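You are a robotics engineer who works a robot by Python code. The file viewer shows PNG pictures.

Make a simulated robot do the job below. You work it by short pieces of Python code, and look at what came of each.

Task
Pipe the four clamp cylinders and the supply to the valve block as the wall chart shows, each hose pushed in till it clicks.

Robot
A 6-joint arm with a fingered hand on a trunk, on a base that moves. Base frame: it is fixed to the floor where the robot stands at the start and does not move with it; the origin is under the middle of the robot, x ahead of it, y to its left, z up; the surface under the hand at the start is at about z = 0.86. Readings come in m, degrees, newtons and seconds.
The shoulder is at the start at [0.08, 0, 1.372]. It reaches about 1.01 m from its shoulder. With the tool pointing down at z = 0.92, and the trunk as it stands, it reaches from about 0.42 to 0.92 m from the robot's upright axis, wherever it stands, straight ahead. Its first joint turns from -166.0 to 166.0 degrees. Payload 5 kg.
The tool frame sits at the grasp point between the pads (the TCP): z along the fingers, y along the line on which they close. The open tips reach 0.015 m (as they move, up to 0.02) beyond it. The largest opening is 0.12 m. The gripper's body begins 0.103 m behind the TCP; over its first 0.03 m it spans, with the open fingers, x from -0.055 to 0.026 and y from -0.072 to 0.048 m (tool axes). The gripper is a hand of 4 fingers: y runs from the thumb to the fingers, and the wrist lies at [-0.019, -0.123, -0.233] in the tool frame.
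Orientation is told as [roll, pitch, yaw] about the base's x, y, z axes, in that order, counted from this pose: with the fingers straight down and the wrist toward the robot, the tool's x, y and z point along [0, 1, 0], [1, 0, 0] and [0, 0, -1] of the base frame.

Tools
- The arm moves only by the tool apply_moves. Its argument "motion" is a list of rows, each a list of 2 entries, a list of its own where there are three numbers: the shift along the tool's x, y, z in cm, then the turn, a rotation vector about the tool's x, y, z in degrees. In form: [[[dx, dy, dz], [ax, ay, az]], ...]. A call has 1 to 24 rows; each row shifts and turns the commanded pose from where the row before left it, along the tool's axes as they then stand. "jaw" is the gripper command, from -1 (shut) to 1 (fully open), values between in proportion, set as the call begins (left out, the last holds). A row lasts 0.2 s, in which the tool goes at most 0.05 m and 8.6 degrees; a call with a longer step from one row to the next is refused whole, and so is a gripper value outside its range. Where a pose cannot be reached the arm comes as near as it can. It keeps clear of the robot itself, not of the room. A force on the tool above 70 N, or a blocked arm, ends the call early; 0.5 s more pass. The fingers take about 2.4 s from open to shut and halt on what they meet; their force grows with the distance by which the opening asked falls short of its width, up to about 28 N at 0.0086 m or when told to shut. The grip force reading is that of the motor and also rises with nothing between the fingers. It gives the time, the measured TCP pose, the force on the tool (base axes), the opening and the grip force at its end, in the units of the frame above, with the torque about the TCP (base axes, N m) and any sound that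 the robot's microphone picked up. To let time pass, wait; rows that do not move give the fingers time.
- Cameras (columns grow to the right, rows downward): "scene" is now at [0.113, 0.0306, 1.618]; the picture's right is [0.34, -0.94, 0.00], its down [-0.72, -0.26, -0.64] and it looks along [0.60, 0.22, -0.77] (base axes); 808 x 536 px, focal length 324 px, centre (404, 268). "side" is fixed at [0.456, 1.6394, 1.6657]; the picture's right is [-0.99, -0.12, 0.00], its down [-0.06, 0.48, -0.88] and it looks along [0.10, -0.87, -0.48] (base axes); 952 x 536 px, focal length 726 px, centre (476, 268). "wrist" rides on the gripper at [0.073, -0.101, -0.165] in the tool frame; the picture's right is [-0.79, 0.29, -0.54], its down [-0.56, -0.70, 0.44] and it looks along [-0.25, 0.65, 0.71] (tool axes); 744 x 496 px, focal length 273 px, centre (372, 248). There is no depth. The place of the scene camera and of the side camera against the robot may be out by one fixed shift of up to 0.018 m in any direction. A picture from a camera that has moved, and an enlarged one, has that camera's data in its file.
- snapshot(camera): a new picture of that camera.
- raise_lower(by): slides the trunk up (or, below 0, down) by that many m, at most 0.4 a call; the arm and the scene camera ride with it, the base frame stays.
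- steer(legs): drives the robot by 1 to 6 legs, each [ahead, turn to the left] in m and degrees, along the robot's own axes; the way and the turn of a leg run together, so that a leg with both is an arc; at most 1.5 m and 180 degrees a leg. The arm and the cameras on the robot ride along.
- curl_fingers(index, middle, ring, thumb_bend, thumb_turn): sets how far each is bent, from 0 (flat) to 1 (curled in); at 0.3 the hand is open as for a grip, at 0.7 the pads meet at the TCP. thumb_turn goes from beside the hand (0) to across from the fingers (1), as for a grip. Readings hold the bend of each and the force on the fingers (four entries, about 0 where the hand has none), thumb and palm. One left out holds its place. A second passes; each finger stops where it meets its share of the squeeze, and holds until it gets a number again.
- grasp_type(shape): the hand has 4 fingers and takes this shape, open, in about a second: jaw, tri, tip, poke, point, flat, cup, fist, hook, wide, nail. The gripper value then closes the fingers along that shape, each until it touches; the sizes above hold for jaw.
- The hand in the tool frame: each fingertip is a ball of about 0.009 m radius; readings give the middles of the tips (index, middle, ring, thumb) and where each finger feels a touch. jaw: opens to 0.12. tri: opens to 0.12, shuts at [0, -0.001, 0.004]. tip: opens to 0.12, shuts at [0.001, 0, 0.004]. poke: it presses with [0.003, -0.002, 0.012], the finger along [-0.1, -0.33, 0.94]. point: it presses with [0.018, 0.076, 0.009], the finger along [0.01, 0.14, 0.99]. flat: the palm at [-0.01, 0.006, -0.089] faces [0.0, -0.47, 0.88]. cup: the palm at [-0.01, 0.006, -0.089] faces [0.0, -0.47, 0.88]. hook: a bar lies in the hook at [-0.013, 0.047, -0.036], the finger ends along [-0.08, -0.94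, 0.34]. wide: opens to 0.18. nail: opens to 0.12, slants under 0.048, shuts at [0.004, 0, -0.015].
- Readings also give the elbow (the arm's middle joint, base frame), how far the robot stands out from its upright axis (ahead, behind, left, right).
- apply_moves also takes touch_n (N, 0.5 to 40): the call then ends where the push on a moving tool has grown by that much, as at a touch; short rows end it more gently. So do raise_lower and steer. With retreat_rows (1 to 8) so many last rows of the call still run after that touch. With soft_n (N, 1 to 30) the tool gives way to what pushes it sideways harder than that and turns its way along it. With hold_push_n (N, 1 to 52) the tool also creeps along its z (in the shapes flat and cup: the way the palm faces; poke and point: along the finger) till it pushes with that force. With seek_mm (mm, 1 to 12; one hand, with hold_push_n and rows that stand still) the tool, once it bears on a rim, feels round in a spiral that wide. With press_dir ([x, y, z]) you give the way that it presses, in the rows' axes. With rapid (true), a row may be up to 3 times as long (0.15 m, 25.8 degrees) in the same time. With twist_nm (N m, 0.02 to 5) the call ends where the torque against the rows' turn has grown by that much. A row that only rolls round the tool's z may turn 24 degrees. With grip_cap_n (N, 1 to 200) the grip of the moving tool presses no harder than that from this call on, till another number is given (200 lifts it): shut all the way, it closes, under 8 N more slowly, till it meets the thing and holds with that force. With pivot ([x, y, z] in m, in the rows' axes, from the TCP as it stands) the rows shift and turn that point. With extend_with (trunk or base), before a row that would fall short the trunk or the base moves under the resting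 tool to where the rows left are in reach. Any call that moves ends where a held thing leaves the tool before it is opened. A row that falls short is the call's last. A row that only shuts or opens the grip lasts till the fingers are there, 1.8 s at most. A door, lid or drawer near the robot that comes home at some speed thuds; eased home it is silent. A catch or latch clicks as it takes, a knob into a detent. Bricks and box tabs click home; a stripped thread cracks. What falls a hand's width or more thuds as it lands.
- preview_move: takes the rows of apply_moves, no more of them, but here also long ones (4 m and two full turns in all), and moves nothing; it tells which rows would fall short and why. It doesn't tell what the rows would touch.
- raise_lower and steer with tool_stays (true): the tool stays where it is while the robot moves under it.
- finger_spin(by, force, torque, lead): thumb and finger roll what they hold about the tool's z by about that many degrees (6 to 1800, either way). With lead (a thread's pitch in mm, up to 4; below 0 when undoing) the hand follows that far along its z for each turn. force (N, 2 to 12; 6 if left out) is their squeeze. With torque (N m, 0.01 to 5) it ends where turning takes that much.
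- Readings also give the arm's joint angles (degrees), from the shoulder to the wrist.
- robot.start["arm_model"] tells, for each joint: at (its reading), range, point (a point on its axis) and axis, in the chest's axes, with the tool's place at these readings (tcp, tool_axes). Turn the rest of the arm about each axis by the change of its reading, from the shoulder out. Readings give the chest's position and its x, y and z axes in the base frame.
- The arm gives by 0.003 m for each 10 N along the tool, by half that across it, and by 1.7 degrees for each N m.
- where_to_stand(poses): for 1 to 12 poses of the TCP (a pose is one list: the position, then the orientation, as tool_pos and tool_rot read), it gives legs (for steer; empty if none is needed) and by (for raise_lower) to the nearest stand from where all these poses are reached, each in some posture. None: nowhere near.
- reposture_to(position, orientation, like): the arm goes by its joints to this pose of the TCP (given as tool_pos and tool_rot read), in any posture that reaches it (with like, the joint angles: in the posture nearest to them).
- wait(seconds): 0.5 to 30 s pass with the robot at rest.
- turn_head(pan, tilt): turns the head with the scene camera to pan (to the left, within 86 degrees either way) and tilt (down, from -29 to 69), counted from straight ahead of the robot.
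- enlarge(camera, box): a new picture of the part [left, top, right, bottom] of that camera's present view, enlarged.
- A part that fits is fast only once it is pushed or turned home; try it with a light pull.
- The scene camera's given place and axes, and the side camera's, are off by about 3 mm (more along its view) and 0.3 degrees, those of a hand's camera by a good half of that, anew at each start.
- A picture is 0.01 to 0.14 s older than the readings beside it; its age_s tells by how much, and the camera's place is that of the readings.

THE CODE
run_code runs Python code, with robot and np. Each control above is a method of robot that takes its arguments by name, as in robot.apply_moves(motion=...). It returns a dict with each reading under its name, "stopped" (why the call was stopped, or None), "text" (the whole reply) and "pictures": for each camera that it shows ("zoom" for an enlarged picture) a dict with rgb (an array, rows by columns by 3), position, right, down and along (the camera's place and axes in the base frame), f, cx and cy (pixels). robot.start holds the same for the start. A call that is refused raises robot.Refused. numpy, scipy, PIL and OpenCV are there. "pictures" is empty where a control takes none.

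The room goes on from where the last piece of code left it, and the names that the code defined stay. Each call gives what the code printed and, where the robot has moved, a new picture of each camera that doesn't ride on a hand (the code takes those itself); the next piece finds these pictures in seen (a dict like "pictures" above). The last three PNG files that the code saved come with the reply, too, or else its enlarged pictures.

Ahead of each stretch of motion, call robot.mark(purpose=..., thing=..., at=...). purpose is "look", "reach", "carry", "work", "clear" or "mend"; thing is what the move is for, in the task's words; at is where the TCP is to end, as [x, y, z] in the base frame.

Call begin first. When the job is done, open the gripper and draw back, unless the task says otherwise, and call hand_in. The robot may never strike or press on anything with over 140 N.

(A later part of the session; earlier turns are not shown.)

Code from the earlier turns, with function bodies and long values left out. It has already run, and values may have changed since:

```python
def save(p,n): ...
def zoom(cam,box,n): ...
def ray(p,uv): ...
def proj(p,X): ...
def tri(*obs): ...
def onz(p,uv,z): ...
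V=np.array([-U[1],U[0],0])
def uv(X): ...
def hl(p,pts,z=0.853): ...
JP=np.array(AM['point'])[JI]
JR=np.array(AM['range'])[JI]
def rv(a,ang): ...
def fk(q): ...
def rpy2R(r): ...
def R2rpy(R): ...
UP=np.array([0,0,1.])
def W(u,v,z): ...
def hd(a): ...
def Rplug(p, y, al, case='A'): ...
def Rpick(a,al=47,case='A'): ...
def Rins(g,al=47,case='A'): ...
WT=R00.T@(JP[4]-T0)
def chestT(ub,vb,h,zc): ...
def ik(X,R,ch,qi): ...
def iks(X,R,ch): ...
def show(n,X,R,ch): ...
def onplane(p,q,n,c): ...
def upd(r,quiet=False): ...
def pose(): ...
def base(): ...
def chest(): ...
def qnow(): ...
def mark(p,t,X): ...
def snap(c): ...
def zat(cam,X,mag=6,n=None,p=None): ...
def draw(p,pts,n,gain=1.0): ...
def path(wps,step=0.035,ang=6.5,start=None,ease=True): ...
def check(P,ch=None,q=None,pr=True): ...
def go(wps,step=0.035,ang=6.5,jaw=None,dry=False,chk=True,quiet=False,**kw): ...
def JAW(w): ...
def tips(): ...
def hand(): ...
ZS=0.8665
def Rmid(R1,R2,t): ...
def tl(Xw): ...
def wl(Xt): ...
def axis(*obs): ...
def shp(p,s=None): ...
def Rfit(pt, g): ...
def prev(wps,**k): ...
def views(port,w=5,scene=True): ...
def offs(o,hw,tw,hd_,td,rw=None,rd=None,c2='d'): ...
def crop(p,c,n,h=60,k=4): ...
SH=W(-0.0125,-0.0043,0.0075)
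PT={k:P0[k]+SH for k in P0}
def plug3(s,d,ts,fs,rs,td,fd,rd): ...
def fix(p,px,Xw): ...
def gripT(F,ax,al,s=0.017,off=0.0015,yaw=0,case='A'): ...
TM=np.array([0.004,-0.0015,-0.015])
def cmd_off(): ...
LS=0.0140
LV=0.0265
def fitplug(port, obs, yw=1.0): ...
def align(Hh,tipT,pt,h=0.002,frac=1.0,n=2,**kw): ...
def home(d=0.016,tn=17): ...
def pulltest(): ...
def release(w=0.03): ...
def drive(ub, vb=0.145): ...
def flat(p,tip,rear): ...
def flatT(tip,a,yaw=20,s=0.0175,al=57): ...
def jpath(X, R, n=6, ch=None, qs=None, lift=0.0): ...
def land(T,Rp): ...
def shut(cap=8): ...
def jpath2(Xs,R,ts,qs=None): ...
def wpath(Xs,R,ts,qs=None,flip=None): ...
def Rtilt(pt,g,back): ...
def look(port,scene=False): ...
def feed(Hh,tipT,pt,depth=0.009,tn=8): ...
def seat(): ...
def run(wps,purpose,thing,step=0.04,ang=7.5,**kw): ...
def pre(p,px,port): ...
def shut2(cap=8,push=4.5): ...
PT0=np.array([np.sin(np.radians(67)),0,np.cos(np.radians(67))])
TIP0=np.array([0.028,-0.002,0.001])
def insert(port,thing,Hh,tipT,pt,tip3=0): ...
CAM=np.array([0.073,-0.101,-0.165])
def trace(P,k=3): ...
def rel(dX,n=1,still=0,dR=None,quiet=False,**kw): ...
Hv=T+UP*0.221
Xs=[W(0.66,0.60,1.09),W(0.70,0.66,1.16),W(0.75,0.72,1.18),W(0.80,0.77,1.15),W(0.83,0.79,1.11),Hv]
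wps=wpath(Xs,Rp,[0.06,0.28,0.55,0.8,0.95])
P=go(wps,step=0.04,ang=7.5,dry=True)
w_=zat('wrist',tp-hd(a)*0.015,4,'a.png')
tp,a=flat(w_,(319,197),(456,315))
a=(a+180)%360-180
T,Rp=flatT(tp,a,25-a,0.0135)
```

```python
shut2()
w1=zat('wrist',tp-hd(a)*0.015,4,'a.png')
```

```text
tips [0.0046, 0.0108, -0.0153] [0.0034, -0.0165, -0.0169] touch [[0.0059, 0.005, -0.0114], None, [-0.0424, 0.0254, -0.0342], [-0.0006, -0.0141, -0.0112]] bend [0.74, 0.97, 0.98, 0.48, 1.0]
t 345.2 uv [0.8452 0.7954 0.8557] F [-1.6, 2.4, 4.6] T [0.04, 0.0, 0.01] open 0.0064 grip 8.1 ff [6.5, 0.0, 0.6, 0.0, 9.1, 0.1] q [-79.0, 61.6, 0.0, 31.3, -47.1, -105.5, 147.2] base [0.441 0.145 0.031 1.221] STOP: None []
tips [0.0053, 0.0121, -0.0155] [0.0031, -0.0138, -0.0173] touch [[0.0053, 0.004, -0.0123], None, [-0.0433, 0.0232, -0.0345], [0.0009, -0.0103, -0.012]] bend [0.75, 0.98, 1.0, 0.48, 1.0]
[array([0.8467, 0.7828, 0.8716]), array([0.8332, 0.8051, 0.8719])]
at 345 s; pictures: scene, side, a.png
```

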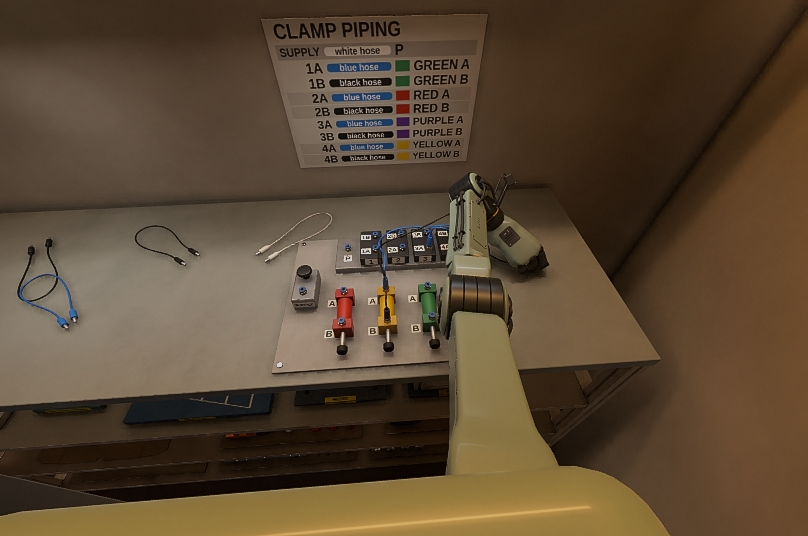

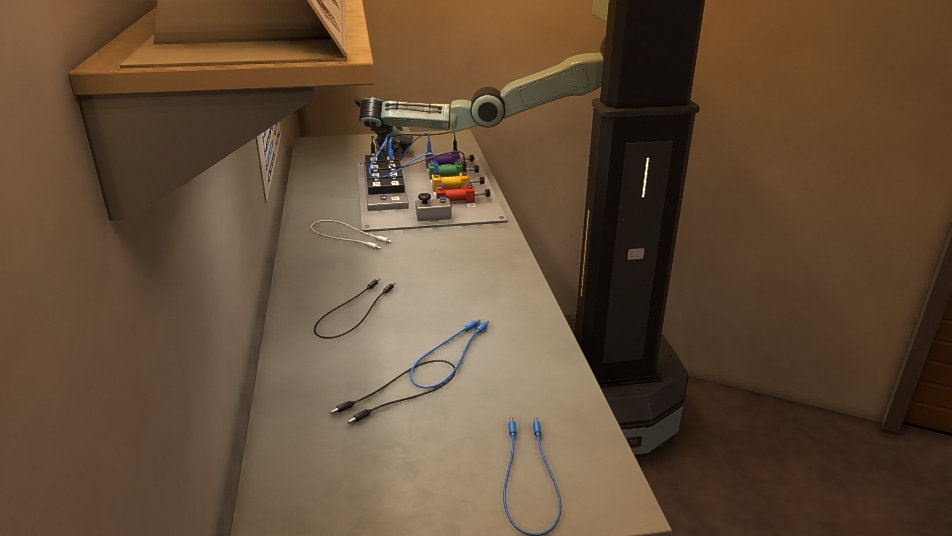

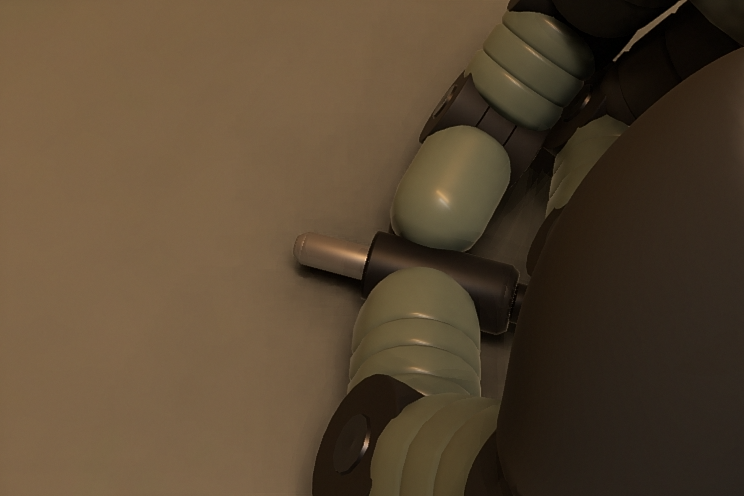

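```python
Ri=Rfit(PT0,-15); TIP1=TIP0-PT0*0.003; Xi=PT['3B']+UP*0.03-Ri@TIP1
show('3B',Xi,Ri,chestT(0.441,0.145,0,1.341)); show('3B',Xi-UP*0.044,Ri,chestT(0.441,0.145,0,1.341))
mark('carry','black hose to 3B',Xi)
rel(UP*0.016,2,grip_cap_n=200,quiet=True)
upd(robot.raise_lower(by=0.12)); hand()
Xs=[W(0.815,0.81,1.05),W(0.755,0.835,1.10),W(0.68,0.86,1.115),W(0.615,0.87,1.085),Xi+UP*0.04+V*0.005,Xi]
wps=wpath(Xs,Ri,[0.08,0.32,0.62,0.88,1.0])
P=go(wps,step=0.03,ang=7,dry=True); trace(P,4)
run(wps,'carry','black hose to 3B',step=0.03,ang=7)
hand()
o=look('3B',True)
```

```text
3B wrist [0.35 0.79 1.09] dist 0.711 [([-105, 47, 50, -71, -83, 5], [0.44, 0.46, 1.09])]
3B wrist [0.35 0.79 1.05] dist 0.728 [([-105, 48, 41, -72, -80, 13], [0.44, 0.46, 1.09]), ([-105, 48, 41, 108, 80, -167], [0.44, 0.46, 1.1])]
t 348.2 uv [0.8449 0.797  0.989 ] F [-0.5, -0.6, -0.2] T [0.0, -0.02, 0.05] open 0.0041 grip 12.8 ff [10.8, 0.0, 0.1, 0.0, 10.8, 0.0] q [-79.1, 61.4, 0.0, 34.3, -47.8, -107.4, 145.1] base [0.441 0.145 0.031 1.339] STOP: None []
tips [0.0052, 0.0097, -0.0137] [0.0031, -0.0138, -0.0173] touch [[0.0037, 0.0044, -0.0094], None, None, [0.0042, -0.0075, -0.0114]] bend [0.75, 1.0, 1.0, 0.48, 1.0]
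to [-105.   47.   49.  -71.  -83.    6.]
rows 31 maxerr 0.0000 maxstep [ 1.  5. 10.  3.  2. 10.] qmin [-105.   47.   18.  -71. -111.   -6.] qmax [-79.  74.  49. -48. -83. 145.] end [-105.   47.   49.  -71.  -83.    6.] elbow min z 1.09 end elbow [0.44 0.46 1.09]
[0.845 0.797 0.989] wrist [0.663 0.848 1.174] cam [0.776 0.877 1.167] plug [0.89 0.42 0.17]
[0.814 0.811 1.052] wrist [0.632 0.878 1.232] cam [0.736 0.924 1.206] plug [ 0.79  0.61 -0.04]
[0.77  0.829 1.093] wrist [0.58  0.877 1.271] cam [0.659 0.948 1.222] plug [ 0.51  0.81 -0.29]
[0.726 0.845 1.108] wrist [0.527 0.878 1.278] cam [0.578 0.953 1.205] plug [ 0.21  0.81 -0.55]
[0.684 0.859 1.115] wrist [0.475 0.874 1.276] cam [0.503 0.935 1.181] plug [-0.04  0.62 -0.78]
[0.644 0.868 1.105] wrist [0.42  0.871 1.246] cam [0.442 0.903 1.135] plug [-0.11  0.28 -0.95]
[0.607 0.869 1.074] wrist [0.372 0.855 1.194] cam [0.401 0.853 1.081] plug [-0.04 -0.1  -0.99]
[0.584 0.856 1.004] wrist [0.345 0.817 1.111] cam [0.383 0.805 1.001] plug [ 0.06 -0.24 -0.97]
[0.584 0.853 0.98 ] wrist [0.353 0.788 1.089] cam [0.384 0.802 0.977] plug [ 0. -0. -1.]
rows 31 maxerr 0.0000 maxstep [ 1.  5. 10.  3.  2. 10.] qmin [-105.   47.   18.  -71. -111.   -6.] qmax [-79.  74.  49. -48. -83. 145.] end [-105.   47.   49.  -71.  -83.    6.] elbow min z 1.09 end elbow [0.44 0.46 1.09]
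t 355.2 uv [0.5841 0.8533 0.9798] F [-0.4, -0.3, 0.0] T [0.0, 0.02, -0.02] open 0.0043 grip 12.3 ff [10.0, 0.0, 0.1, 0.0, 9.9, 0.0] q [-105.1, 47.4, 0.0, 48.3, -71.1, -83.2, 6.0] base [0.441 0.145 0.031 1.339] STOP: None []
tips [0.0052, 0.01, -0.0149] [0.0031, -0.0138, -0.0173] touch [[0.0058, 0.0039, -0.0115], None, None, [0.0043, -0.007, -0.0118]] bend [0.75, 1.0, 1.0, 0.48, 1.0]
at 355 s; pictures: scene, side, a.png, b.png, c.png
```

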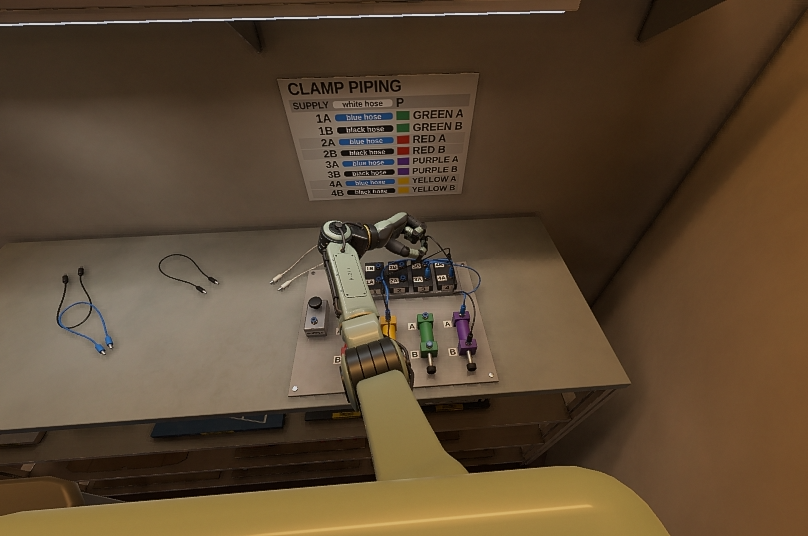

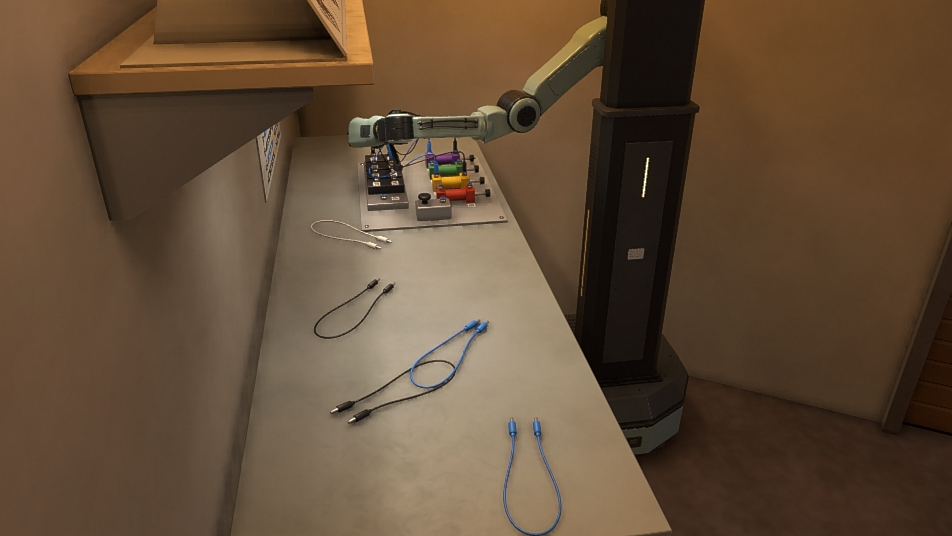

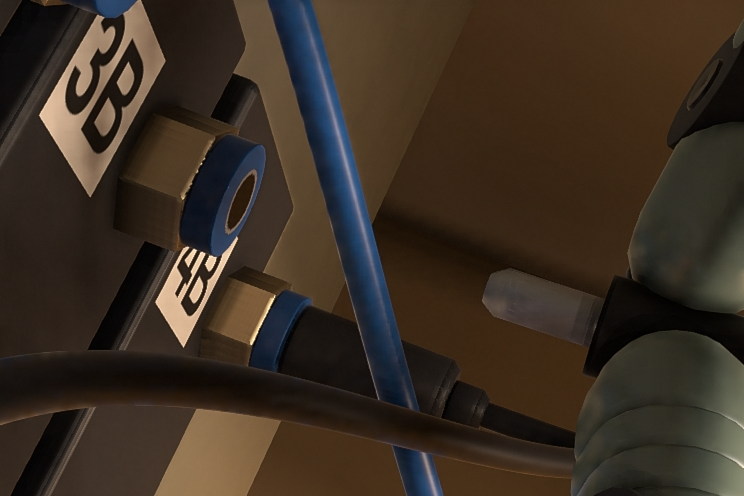

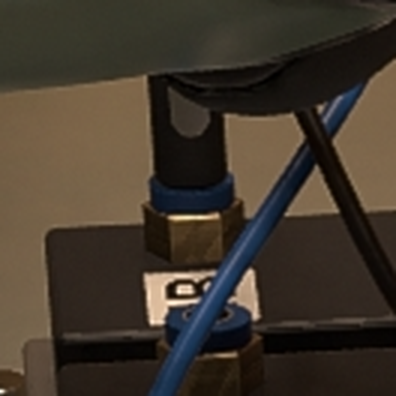

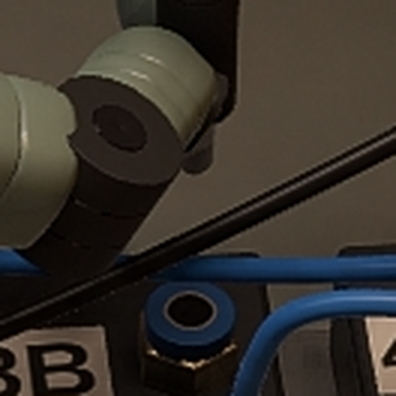

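```python
Hh,tipT,pt=fitplug('3B',[(o['w'],0,(241,202),{0:(484,292),LS:(603,326)}),(o['d'],1,(209,319),{0:(191,133)}),(o['s'],1,(190,310),{0:(198,168)})])
def cross(pw,a,b,ps,px):
    o1,d1=ray(pw,a); _,d2=ray(pw,b); n=np.cross(d1,d2); o2,d=ray(ps,px); return o2+d*((o1-o2)@n)/(d@n)
sf=fix(o['s'],(190,310),Hh); df=fix(o['d'],(209,319),Hh)
for px in [(20,260),(190,267),(300,268),(390,268)]:
    print('blue',uv(cross(o['w'],(290,0),(415,490),sf,px)-Hh),uv(cross(df,(160,390),(350,95),sf,px)-Hh))
for px in [(20,315),(190,245),(300,185)]:
    print('black',uv(cross(o['w'],(250,390),(570,465),sf,px)-Hh))
X,R=pose(); print('cam',uv(X+R@CAM))
```

```text
tipT [ 0.0254 -0.0023 -0.0006] alpha 63.3 skew -2.5 sd [0.2 0.3 0.4 3.2 1.6] chi 3.0 grip from front 0.0119 off 0.0043
hole [0.5736 0.8535 0.9252] map diff [-0.0003 -0.0003 -0.0015] hole-tip [ 0.0001 -0.0003 -0.0314] axis [ 0.0563 -0.0582 -0.9967]
blue [-0.0275 -0.0015  0.0151] [-0.0279 -0.0047  0.0184]
blue [-0.0029 -0.0145  0.0254] [-0.0039 -0.0208  0.032 ]
blue [ 0.0131 -0.0201  0.0299] [ 0.0107 -0.0325  0.0431]
blue [ 0.026  -0.0241  0.0331] [ 0.0221 -0.0422  0.0525]
black [-0.0299 -0.0237  0.0264]
black [-0.0036 -0.0177  0.0336]
black [ 0.0132 -0.0134  0.041 ]
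cam [0.3836 0.803  0.976 ]
at 355 s; pictures: none, as the robot has not moved
```

```python
align(Hh,tipT,pt,0.004,1.0,4); hand()
o=look('3B',True)
```

```text
t 356.3 uv [0.5845 0.8535 0.9501] F [-0.4, 0.5, 0.3] T [0.02, -0.01, -0.02] open 0.0043 grip 12.5 ff [10.2, 0.1, 0.0, 0.0, 10.0, 0.0] q [-104.7, 45.3, 0.0, 49.0, -69.7, -81.2, 11.1] base [0.441 0.145 0.031 1.339] STOP: None []
tips [0.0052, 0.01, -0.0149] [0.0031, -0.0138, -0.0173] touch [[0.0062, 0.0041, -0.0115], None, None, [0.0049, -0.007, -0.0112]] bend [0.75, 1.0, 1.0, 0.48, 1.0]
at 356 s; pictures: scene, side, a.png, b.png, c.png
```

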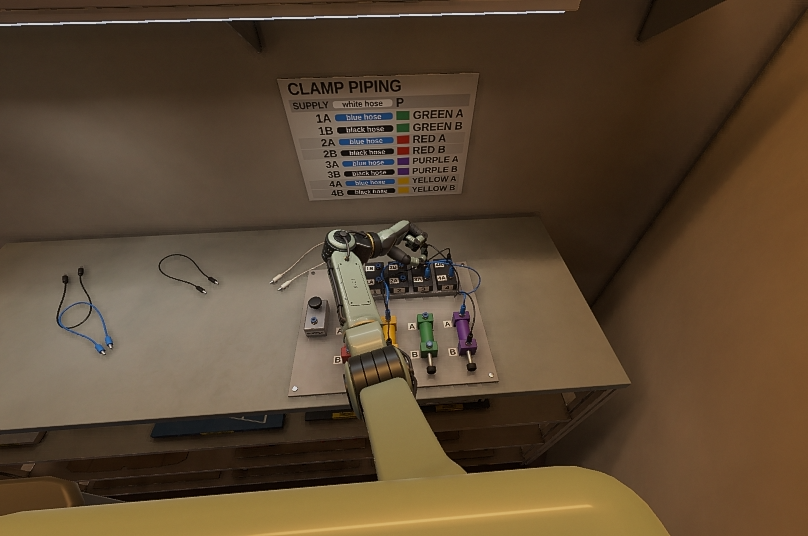

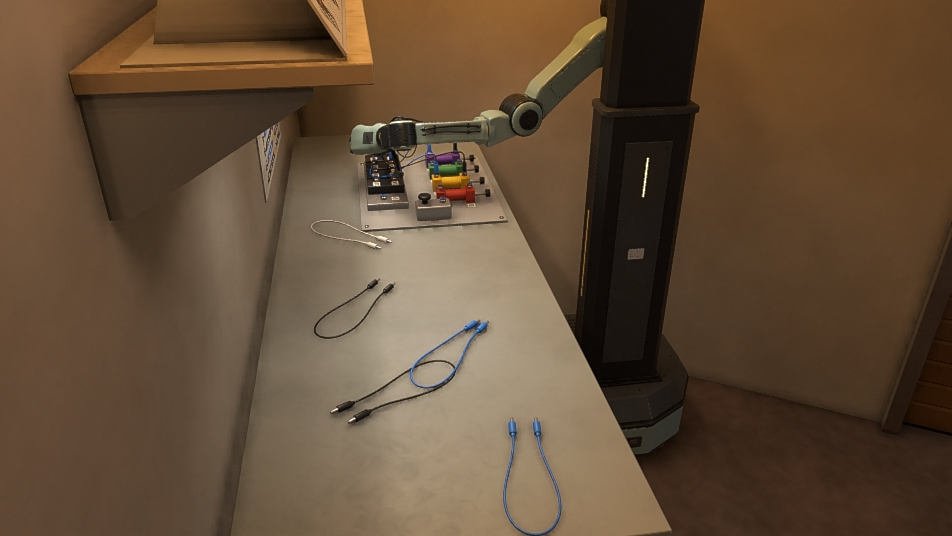

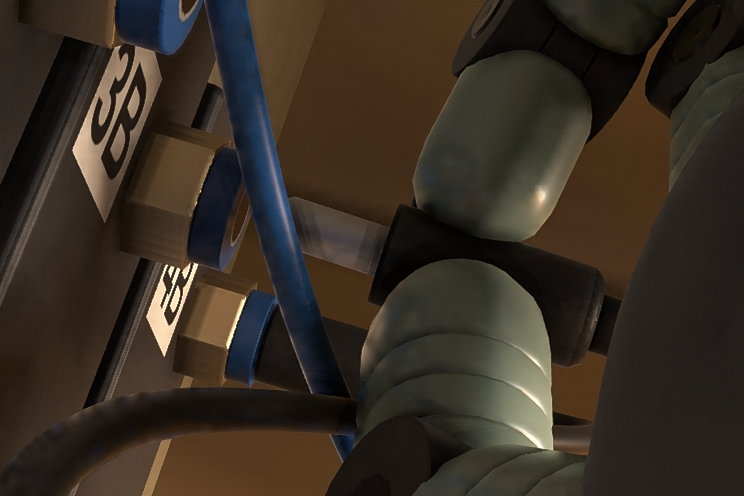

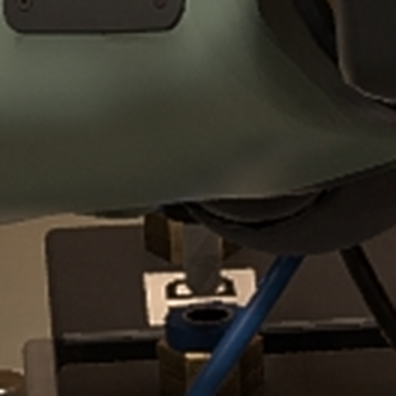

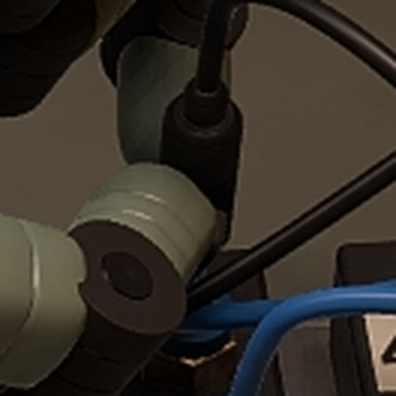

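```python
Hh,tipT,pt=fitplug('3B',[(o['w'],0,(239,215),{0:(275,220),LS:(388,253),LS+LV:(594,316)}),(o['d'],1,(209,316),{0:(205,293)})])
def insert(port,thing,Hh,tipT,pt,tip3=0):
    X,R=pose(); z0=X[2]+(Hh-X-R@tipT)[2]; mark('work',thing,X+(Hh-X-R@tipT)-UP*0.014)
    r=feed(Hh,tipT,pt,0.009,8); dep=z0-pose()[0][2]; print('depth %.4f'%dep)
    if dep<(0.007 if r['stopped'] else 0.0055): print('NOT IN'); return False
    if tip3: rel(-UP*0.002,2,dR=pose()[1][:,1]*tip3,quiet=True)
    return seat()
ok=insert('3B','black hose into 3B',Hh,tipT,pt)
o=look('3B',True)
```

```text
tipT [ 0.0231 -0.0043 -0.0012] alpha 73.1 skew -7.9 sd [0.3 0.6 1.1 1.9 1.1] chi 1.2 grip from front 0.0086 off 0.0088
hole [0.574  0.8529 0.9254] map diff [ 0.     -0.0009 -0.0014] hole-tip [ 0.0014 -0.0003 -0.0045] axis [-0.189  -0.045  -0.9809]
t 359.2 uv [0.5827 0.8503 0.9385] F [3.3, -0.7, 1.4] T [0.03, -0.06, -0.04] open 0.0006 grip 27.8 ff [27.2, 0.0, 0.0, 0.1, 24.3, 0.1] q [-105.0, 45.2, 0.0, 47.0, -70.2, -80.6, 13.5] base [0.441 0.145 0.031 1.339] STOP: stopped in row 7: the force on the tool changed by as much as was asked; the commanded pose now lies on the row's line, as far along as the tool got ["stopped in row 7: the force on the tool changed by as much as was asked; the commanded pose now lies on the row's line, as far along as the tool got"]
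tips [0.0048, 0.0098, -0.0142] [0.0023, -0.0132, -0.016] touch [[0.0041, 0.0054, -0.0096], None, None, [0.0019, -0.006, -0.0088]] bend [0.75, 1.0, 1.0, 0.49, 1.0]
depth 0.0071
t 360.8 uv [0.5828 0.8512 0.9316] F [3.2, -0.8, 13.9] T [0.14, -0.02, -0.03] open 0.0005 grip 27.8 ff [32.1, 0.0, 0.1, 0.1, 24.4, 0.1] q [-104.9, 45.9, 0.0, 44.3, -70.4, -79.9, 15.3] base [0.441 0.145 0.031 1.339] STOP: None ['heard: snap']
tips [0.0048, 0.0098, -0.0142] [0.0001, -0.0125, -0.016] touch [[0.0026, 0.0047, -0.0077], None, None, [0.0021, -0.0061, -0.0084]] bend [0.74, 1.0, 1.0, 0.49, 1.0]
t 361.8 uv [0.5834 0.8515 0.9325] F [3.0, 0.2, -5.5] T [-0.06, -0.05, -0.03] open 0.0008 grip 28.0 ff [28.2, 0.0, 0.0, 0.0, 24.3, 0.0] q [-104.9, 45.4, 0.0, 46.0, -69.9, -80.3, 13.9] base [0.441 0.145 0.031 1.339] STOP: None []
holds True
at 362 s; pictures: scene, side, a.png, b.png, c.png
```

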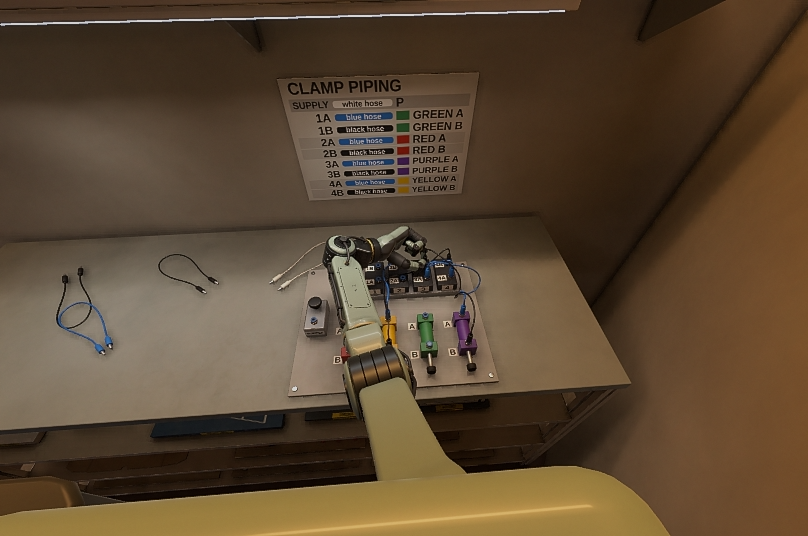

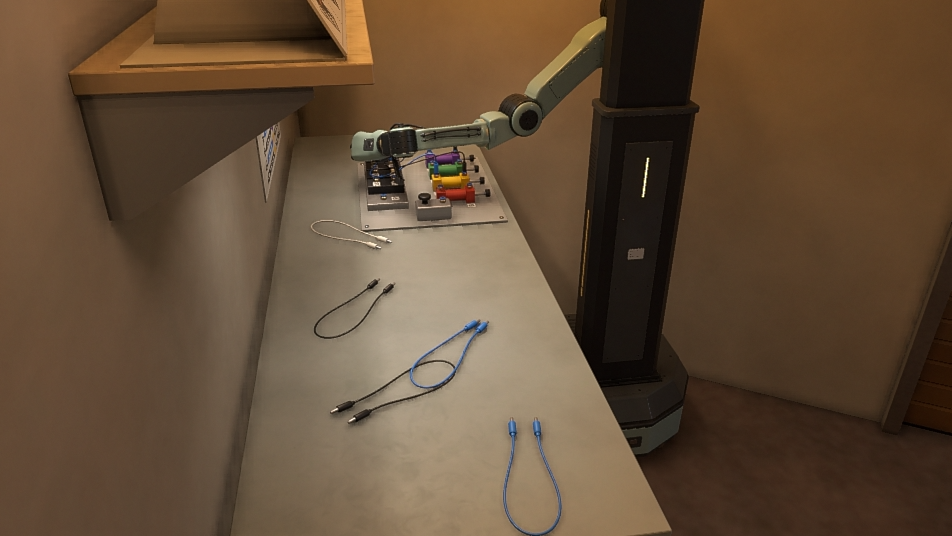

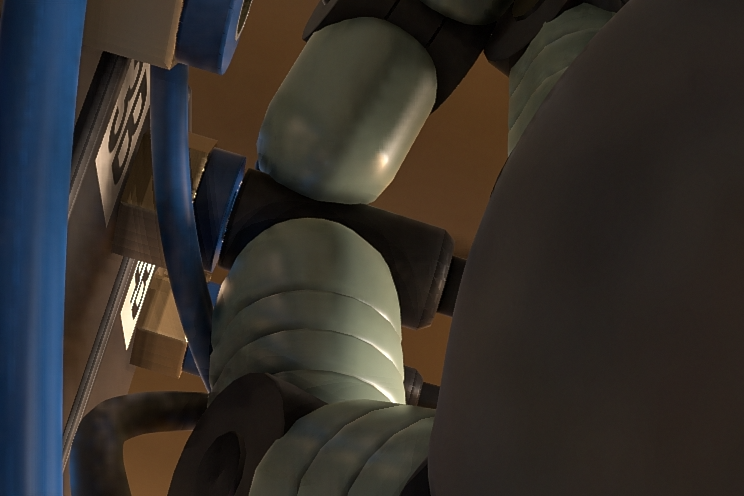

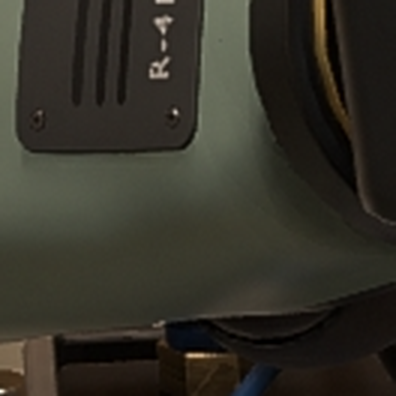

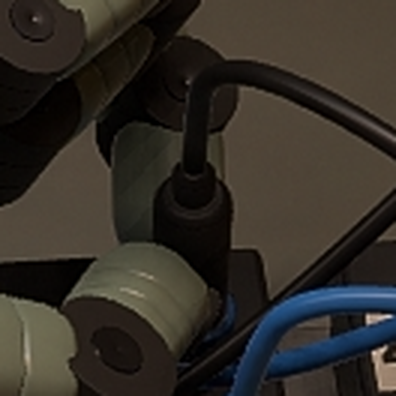

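```python
d_=zat('side',W(-0.22,0.68,0.87)-SH,6,'a.png'); s_=zat('scene',W(-0.22,0.68,0.87)-SH,6,'b.png')
```

```text
at 362 s; pictures: a.png, b.png
```

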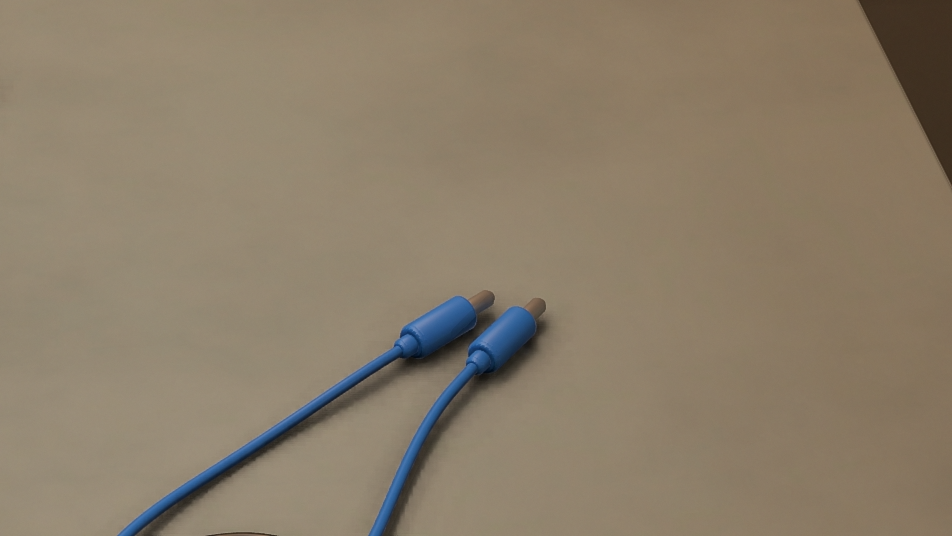

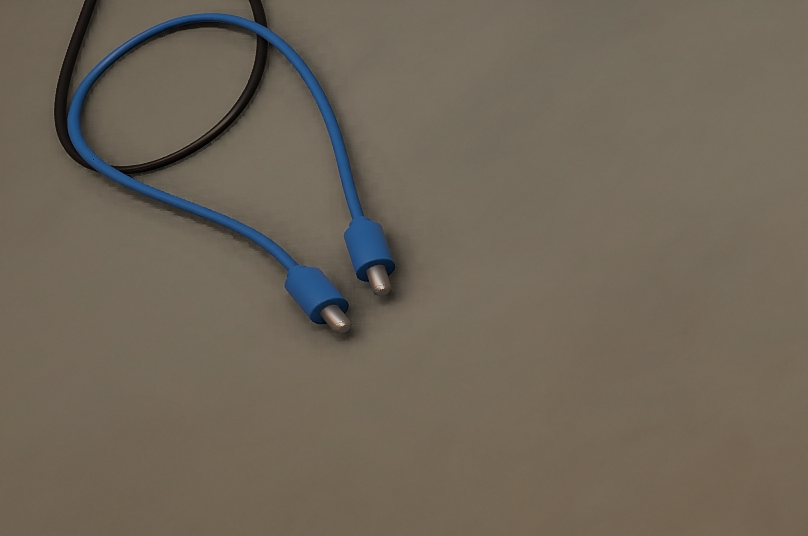

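```python
t1,a1=flat(shp(d_),(492,295),(411,343)); t2,a2=flat(shp(d_),(543,303),(482,358))
flat(shp(s_),(382,288),(363,228)); flat(shp(s_),(341,326),(302,276))
print(np.linalg.norm((t1-hd(a1)*0.027)-(t2-hd(a2)*0.027)))
for nm,t_,a_ in (('back',t1,a1),('front',t2,a2)):
  for yaw in (0,20):
    T,Rp=flatT(t_,a_,yaw,0.0135)
    for ub,zc in ((-0.45,1.30),(-0.33,1.22),(-0.33,1.30),(-0.2,1.30)):
        show('%s yaw%d ub%.2f z%.2f'%(nm,yaw,ub,zc),T,Rp,chestT(ub,0.145,0,zc))
print(JR)
```

```text
tip [-0.232   0.6771  0.8665] len 0.0402 dir 307.8
tip [-0.2398  0.6609  0.8665] len 0.0395 dir 318.7
tip [-0.2273  0.6724  0.8665] len 0.0375 dir 307.7
tip [-0.2348  0.6558  0.8665] len 0.0377 dir 319.2
0.022858465831100107
back yaw0 ub-0.45 z1.30 wrist [-0.24  0.88  1.04] dist 0.793 []
back yaw0 ub-0.33 z1.22 wrist [-0.24  0.88  1.04] dist 0.759 []
back yaw0 ub-0.33 z1.30 wrist [-0.24  0.88  1.04] dist 0.782 []
back yaw0 ub-0.20 z1.30 wrist [-0.24  0.88  1.04] dist 0.791 []
back yaw20 ub-0.45 z1.30 wrist [-0.3   0.88  1.04] dist 0.778 []
back yaw20 ub-0.33 z1.22 wrist [-0.3   0.88  1.04] dist 0.754 []
back yaw20 ub-0.33 z1.30 wrist [-0.3   0.88  1.04] dist 0.777 []
back yaw20 ub-0.20 z1.30 wrist [-0.3   0.88  1.04] dist 0.796 []
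front yaw0 ub-0.45 z1.30 wrist [-0.28  0.86  1.04] dist 0.767 []
front yaw0 ub-0.33 z1.22 wrist [-0.28  0.86  1.04] dist 0.740 []
front yaw0 ub-0.33 z1.30 wrist [-0.28  0.86  1.04] dist 0.763 []
front yaw0 ub-0.20 z1.30 wrist [-0.28  0.86  1.04] dist 0.780 []
front yaw20 ub-0.45 z1.30 wrist [-0.35  0.84  1.04] dist 0.745 []
front yaw20 ub-0.33 z1.22 wrist [-0.35  0.84  1.04] dist 0.727 []
front yaw20 ub-0.33 z1.30 wrist [-0.35  0.84  1.04] dist 0.750 []
front yaw20 ub-0.20 z1.30 wrist [-0.35  0.84  1.04] dist 0.778 []
[[-164.  164.]
 [ -66.  124.]
 [   2.  147.]
 [-164.  164.]
 [-115.  115.]
 [-172.  172.]]
at 362 s; pictures: none, as the robot has not moved
```

```python
def margin(X,R,ub,zc,vb=0.145):
    ch=chestT(ub,vb,0,zc); w=X+R@WT; sh=ch[0]+ch[1]@JP[1]; dist=np.linalg.norm(w-sh)
    if dist>0.745: return None
    c,C=ch; wl_=C.T@(w-c)-JP[1]; j1=-np.degrees(np.arctan2(wl_[1],wl_[0])); best=None
    for a5,e in ((-50,100),(50,-50),(0,0),(-50,160),(50,-150)):
        q,er,el=ik(X,R,ch,[j1,45,50,a5,-80,e])
        if er<2e-3 and q[4]<0:
            m=min((q-JR[:,0]).min(),(JR[:,1]-q).min())
            if best is None or m>best[0]: best=(m,q,dist,uv(el))
            break
    return best
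def scan(nm,t_,a_,als=(57,66,72,78),yaws=(0,15,28),dus=(-0.55,-0.4,-0.25,-0.1,0.05,0.2),zs=(1.24,1.32,1.40,1.48)):
    for al in als:
        for yaw in yaws:
            T,Rp=flatT(t_,a_,yaw,0.0135,al); u0=uv(T)[0]; res=[]
            for du in dus:
                for zc in zs:
                    b=margin(T,Rp,u0+du,zc)
                    if b: res.append((round(min(b[0],(0.75-b[2])*600),1),round(u0+du,2),zc,b[1].round().astype(int).tolist(),round(b[2],3)))
            res.sort(reverse=True); print(nm,al,yaw,len(res),res[:1])
import time; t0=time.time()
scan('b1',t2,a2); print(time.time()-t0)
```

```text
b1 57 0 0 []
b1 57 15 0 []
b1 57 28 0 []
b1 66 0 0 []
b1 66 15 0 []
b1 66 28 0 []
b1 72 0 0 []
b1 72 15 0 []
b1 72 28 0 []
b1 78 0 0 []
b1 78 15 0 []
b1 78 28 0 []
9.94978666305542
at 362 s; pictures: none, as the robot has not moved
```

```python
def margin(X,R,ub,zc,vb=0.145,flip=False):
    ch=chestT(ub,vb,0,zc); w=X+R@WT; sh=ch[0]+ch[1]@JP[1]; dist=np.linalg.norm(w-sh)
    if dist>0.745: return None
    c,C=ch; wl_=C.T@(w-c)-JP[1]; j1=-np.degrees(np.arctan2(wl_[1],wl_[0])); best=None
    G=((-30,-80,-150),(-30,-80,150),(40,-80,-100),(0,-80,0)) if not flip else ((140,80,0),(-140,80,0))
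    for g_ in G:
        q,er,el=ik(X,R,ch,[j1,45,50,*g_])
        if er<2e-3:
            m=min((q-JR[:,0]).min(),(JR[:,1]-q).min())
            return (m,q,dist,uv(el))
    return None
scan('b1',t2,a2,als=(66,72,78,85),yaws=(-15,0,15,28))
T,Rp=flatT(t2,a2,0,0.0135,78)
for ub in (-0.55,-0.33,-0.1): show('78',T,Rp,chestT(ub,0.145,0,1.36))
```

```text
b1 66 -15 0 []
b1 66 0 0 []
b1 66 15 0 []
b1 66 28 0 []
b1 72 -15 0 []
b1 72 0 0 []
b1 72 15 0 []
b1 72 28 0 []
b1 78 -15 3 [(np.float64(5.4), np.float64(-0.06), 1.32, [-108, 54, 37, 35, -110, -95], np.float64(0.733))]
b1 78 0 0 []
b1 78 15 0 []
b1 78 28 0 []
b1 85 -15 3 [(np.float64(7.4), np.float64(-0.06), 1.4, [-107, 49, 34, 34, -98, -104], np.float64(0.738))]
b1 85 0 2 [(np.float64(2.0), np.float64(-0.06), 1.32, [-109, 54, 39, 32, -113, -110], np.float64(0.731))]
b1 85 15 1 [(np.float64(0.9), np.float64(-0.21), 1.4, [-100, 51, 31, 19, -114, -140], np.float64(0.741))]
b1 85 28 0 []
78 wrist [-0.23  0.82  1.08] dist 0.765 []
78 wrist [-0.23  0.82  1.08] dist 0.727 []
78 wrist [-0.23  0.82  1.08] dist 0.757 []
at 362 s; pictures: none, as the robot has not moved
```

```python
G=W(-0.265,0.675,0.872)
for ub,zc in ((0.0,1.339),(0.05,1.339),(0.0,1.39)):
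    ch=chestT(ub,0.145,0,zc); print(ub,zc)
    for hdg,al in ((-95,70),(-105,70),(-110,60),(-125,60)):
        R_=Rpick(hdg,al); show(' h%d al%d'%(hdg,al),G-R_@TM,R_,ch)
    Ri=Rfit(PT0,80); show(' RA',PT['RA']-Ri@TIP0,Ri,ch)
    Ri=Rfit(PT0,-25); show(' 2A',PT['2A']-Ri@TIP0,Ri,ch)
    T_,R_=flatT(W(-0.04,0.69,ZS),180,10,0.0135); show(' end',T_,R_,ch)
```

```text
0.0 1.339
 h-95 al70 wrist [-0.14  0.76  1.07] dist 0.706 [([-109, 44, 52, 42, -94, -55], [-0.02, 0.44, 1.07]), ([-109, 44, 52, -138, 94, 125], [-0.02, 0.44, 1.07])]
 h-105 al70 wrist [-0.12  0.74  1.07] dist 0.682 [([-109, 39, 62, 41, -92, -45], [-0.01, 0.41, 1.05]), ([-109, 39, 62, -139, 92, 135], [-0.01, 0.41, 1.05])]
 h-110 al60 wrist [-0.11  0.76  1.05] dist 0.701 [([-107, 41, 54, 46, -91, -40], [-0.01, 0.43, 1.06]), ([-107, 41, 54, -134, 91, 140], [-0.01, 0.43, 1.06])]
 h-125 al60 wrist [-0.09  0.71  1.05] dist 0.659 [([-107, 32, 69, 43, -86, -25], [0.01, 0.39, 1.02]), ([-107, 33, 69, -137, 86, 155], [0.01, 0.39, 1.02])]
 RA wrist [0.45 0.47 1.05] dist 0.572 [([-41, 18, 93, 69, -86, -142], [0.2, 0.25, 0.96]), ([-41, 18, 93, -111, 86, 38], [0.2, 0.25, 0.96])]
 2A wrist [0.28 0.78 1.06] dist 0.719 [([-73, 47, 46, -68, -61, 1], [0.18, 0.45, 1.09])]
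 end wrist [0.15 0.59 1.04] dist 0.543 [([-82, 12, 100, 38, -81, -2], [0.1, 0.27, 0.95])]
0.05 1.339
 h-95 al70 wrist [-0.14  0.76  1.07] dist 0.723 [([-113, 48, 43, 41, -89, -55], [-0.0, 0.45, 1.1]), ([-113, 48, 43, -139, 89, 125], [-0.0, 0.45, 1.1])]
 h-105 al70 wrist [-0.12  0.74  1.07] dist 0.698 [([-113, 42, 55, 40, -87, -44], [0.01, 0.42, 1.06]), ([-113, 42, 55, -140, 87, 136], [0.01, 0.42, 1.06])]
 h-110 al60 wrist [-0.11  0.76  1.05] dist 0.716 [([-111, 45, 47, 46, -86, -40], [0.02, 0.44, 1.08]), ([-111, 45, 47, -134, 86, 140], [0.02, 0.44, 1.08])]
 h-125 al60 wrist [-0.09  0.71  1.05] dist 0.674 [([-111, 35, 65, 42, -81, -23], [0.03, 0.39, 1.03]), ([-111, 35, 65, -138, 81, 157], [0.03, 0.39, 1.03])]
 RA wrist [0.45 0.47 1.05] dist 0.541 [([-45, 13, 100, 67, -84, -138], [0.22, 0.24, 0.95]), ([-45, 13, 100, -113, 84, 42], [0.22, 0.24, 0.95])]
 2A wrist [0.28 0.78 1.06] dist 0.707 [([-77, 43, 52, -67, -66, 0], [0.2, 0.44, 1.07])]
 end wrist [0.15 0.59 1.04] dist 0.540 [([-88, 12, 100, 34, -78, 3], [0.13, 0.27, 0.95])]
0.0 1.39
 h-95 al70 wrist [-0.14  0.76  1.07] dist 0.728 [([-109, 45, 41, 41, -87, -62], [-0.02, 0.44, 1.13]), ([-109, 45, 41, -139, 87, 118], [-0.02, 0.44, 1.13])]
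 h-105 al70 wrist [-0.12  0.74  1.07] dist 0.704 [([-109, 39, 53, 41, -85, -50], [-0.01, 0.41, 1.1]), ([-109, 39, 53, -139, 85, 130], [-0.01, 0.41, 1.1])]
 h-110 al60 wrist [-0.11  0.76  1.05] dist 0.724 [([-107, 42, 43, 46, -84, -47], [-0.01, 0.43, 1.11]), ([-107, 42, 43, -134, 84, 133], [-0.01, 0.43, 1.12])]
 h-125 al60 wrist [-0.09  0.71  1.05] dist 0.683 [([-107, 32, 61, 44, -79, -31], [0.01, 0.38, 1.07]), ([-107, 32, 61, -136, 79, 149], [0.01, 0.38, 1.07])]
 RA wrist [0.45 0.47 1.05] dist 0.599 [([-41, 17, 86, 69, -83, -149], [0.2, 0.25, 1.01]), ([-41, 17, 86, -111, 83, 31], [0.2, 0.25, 1.01])]
 2A wrist [0.28 0.78 1.06] dist 0.740 [([-73, 49, 31, -74, -57, 14], [0.18, 0.46, 1.15]), ([-73, 49, 31, 106, 57, -166], [0.18, 0.46, 1.15])]
 end wrist [0.15 0.59 1.04] dist 0.573 [([-82, 11, 93, 39, -75, -7], [0.1, 0.26, 1.0])]
at 362 s; pictures: none, as the robot has not moved
```

```python
X,R=pose(); g=hd(-15)
mark('clear','black hose in 3B',X-g*0.10+UP*0.05)
release(0.025)
X,R=pose(); UB=0.03
Rs=Rpick(-98,70); Hv=W(-0.255+base()[0]-UB,0.665,1.03)
wps=[(X-g*0.025+UP*0.014,R),(X-g*0.08+UP*0.055,R)]+wpath([W(0.42,0.85,1.07),W(0.29,0.76,1.09),Hv],Rs,[0.2,0.65])
P=go(wps,dry=True); trace(P)
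run(wps,'clear','black hose in 3B',step=0.035,ang=7)
z=zat('scene',W(0.55,0.76,0.95)-SH,3.5,'a.png')
mark('reach','blue hose',W(-0.255,0.665,0.89))
drive(UB)
s_=zat('scene',W(-0.25,0.70,0.87)-SH,6,'b.png')
```

```text
opened 0.0203 [1.2, -0.5, 0.4] 362.5
to [-111.   49.   71.   44. -109.  -34.]
rows 27 maxerr 0.0000 maxstep [ 2.  4. 13.  7.  2.  5.] qmin [-113.   38.   36.  -70. -109.  -34.] qmax [-105.   55.  108.   44.  -81.   17.] end [-111.   49.   71.   44. -109.  -34.] elbow min z 1.04 end elbow [0.41 0.45 1.1 ]
[0.582 0.848 0.932] wrist [0.356 0.778 1.049] cam [0.381 0.798 0.937] plug [-0.05  0.06 -1.  ]
[0.521 0.865 0.973] wrist [0.295 0.794 1.09 ] cam [0.321 0.815 0.977] plug [-0.05  0.06 -1.  ]
[0.467 0.869 1.029] wrist [0.277 0.76  1.176] cam [0.278 0.795 1.065] plug [-0.26  0.16 -0.95]
[0.425 0.852 1.068] wrist [0.295 0.694 1.236] cam [0.261 0.745 1.135] plug [-0.52  0.25 -0.82]
[0.376 0.825 1.081] wrist [0.32  0.652 1.272] cam [0.26  0.684 1.176] plug [-0.67  0.04 -0.74]
[0.325 0.787 1.088] wrist [0.346 0.624 1.296] cam [0.269 0.628 1.208] plug [-0.74 -0.23 -0.63]
[0.277 0.751 1.089] wrist [0.364 0.628 1.306] cam [0.281 0.599 1.23 ] plug [-0.7  -0.5  -0.51]
[0.231 0.718 1.077] wrist [0.354 0.666 1.305] cam [0.28  0.602 1.241] plug [-0.54 -0.76 -0.36]
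[0.186 0.687 1.053] wrist [0.324 0.712 1.277] cam [0.269 0.62  1.23 ] plug [-0.32 -0.93 -0.18]
[0.156 0.665 1.03 ] wrist [0.291 0.745 1.242] cam [0.254 0.639 1.21 ] plug [-0.14 -0.99 -0.05]
[0.156 0.665 1.03 ] wrist [0.291 0.745 1.242] cam [0.254 0.639 1.21 ] plug [-0.14 -0.99 -0.05]
rows 26 maxerr 0.0000 maxstep [ 2.  4. 14.  7.  3.  5.] qmin [-113.   38.   36.  -70. -109.  -34.] qmax [-105.   55.  108.   44.  -81.   17.] end [-111.   49.   71.   44. -109.  -34.] elbow min z 1.04 end elbow [0.41 0.45 1.1 ]
t 368.9 uv [0.1565 0.6649 1.0295] F [-1.2, -0.7, 0.0] T [-0.02, 0.01, 0.0] open 0.0267 grip 0.1 ff [0.0, 0.1, 0.0, 0.1, 0.0, 0.1] q [-111.2, 49.2, 0.0, 71.5, 44.5, -109.5, -34.6] base [0.441 0.145 0.031 1.34 ] STOP: None []
t 371.7 uv [-0.2486  0.6662  1.0295] F [0.5, -0.1, -0.6] T [-0.01, 0.0, -0.01] open 0.0267 grip 0.1 ff [0.0, 0.0, 0.0, 0.0, 0.0, 0.1] q [-111.2, 49.1, 0.0, 71.6, 44.4, -109.5, -34.5] base [0.038 0.14  0.131 1.339] STOP: None []
at 372 s; pictures: scene, side, a.png, b.png
```

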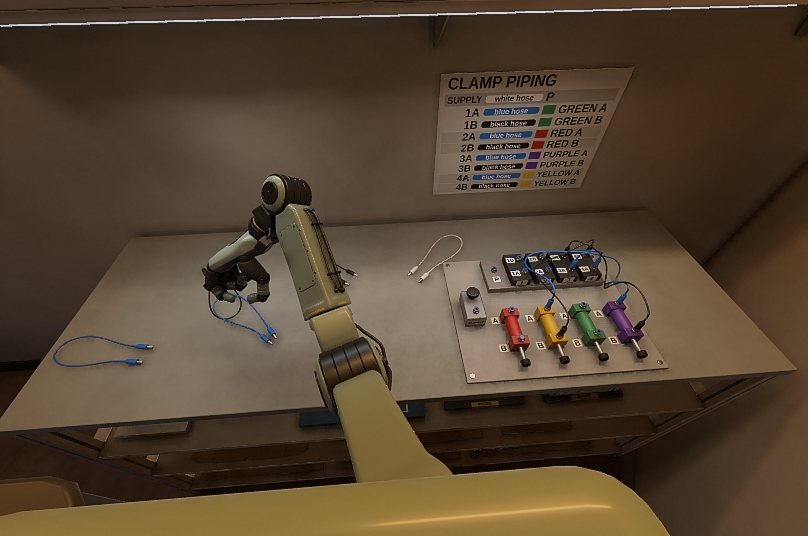

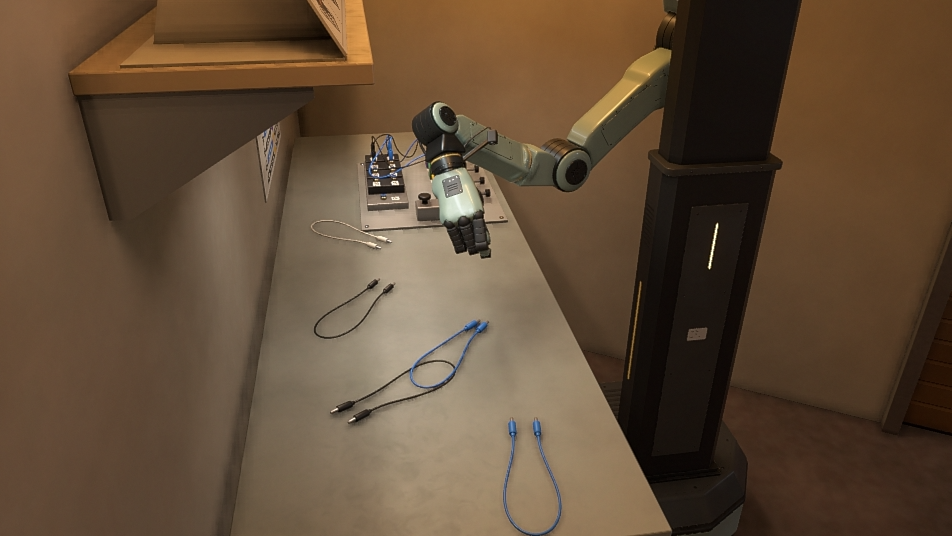

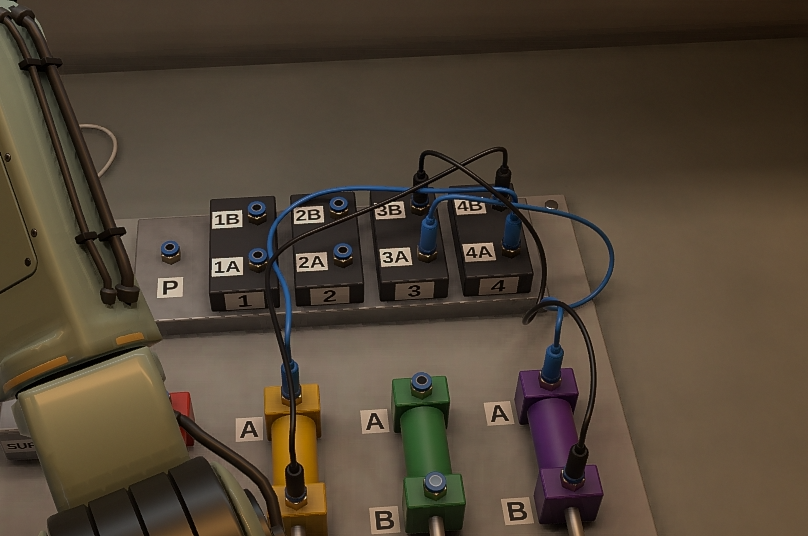

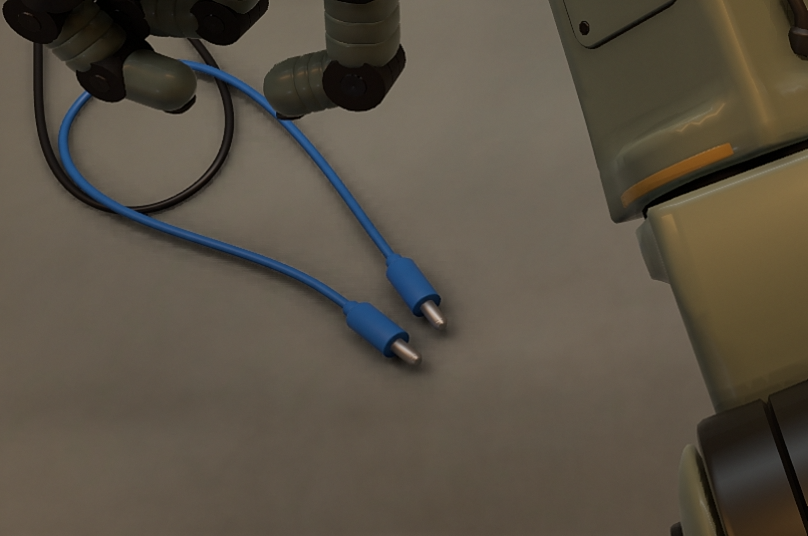

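```python
t1s,_=flat(shp(s_),(441,325),(401,266)); t2s,_=flat(shp(s_),(418,360),(357,313))
THT=np.array([0.002,-0.0315,-0.015])
S0=W(-0.220,0.652,0.8715)
Xh=S0+UP*0.028-Rs@THT
run([(Xh,Rs)],'reach','blue hose',step=0.035,jaw=JAW(0.042)); hand(); print([uv(t) for t in tips()])
w_=zat('wrist',W(-0.245,0.675,ZS),4,'a.png')
print(proj(w_,t1),proj(w_,t2))
```

```text
tip [-0.2299  0.6729  0.8665] len 0.0380 dir 306.7
tip [-0.2363  0.657   0.8665] len 0.0388 dir 321.0
rows 7 maxerr 0.0000 maxstep [0. 2. 2. 1. 3. 2.] qmin [-112.   41.   63.   41. -109.  -46.] qmax [-111.   49.   72.   44.  -97.  -35.] end [-112.   41.   63.   41.  -97.  -46.] elbow min z 1.06 end elbow [0.01 0.42 1.06]
t 373.6 uv [-0.2513  0.6548  0.8846] F [0.8, 0.0, 0.9] T [0.01, -0.02, 0.04] open 0.0417 grip 0.0 ff [0.0, 0.0, 0.0, 0.0, 0.1, 0.0] q [-111.7, 40.9, 0.0, 62.3, 41.7, -96.6, -46.2] base [0.038 0.14  0.131 1.34 ] STOP: None []
tips [0.0032, 0.0308, -0.0151] [0.0013, -0.0318, -0.0169] touch None bend [0.66, 0.93, 0.95, 0.48, 1.0]
[array([-0.2814,  0.6612,  0.9   ]), array([-0.2191,  0.6549,  0.9008])]
[374.9197 316.981 ] [298.8543 256.8538]
at 374 s; pictures: scene, side, a.png
```

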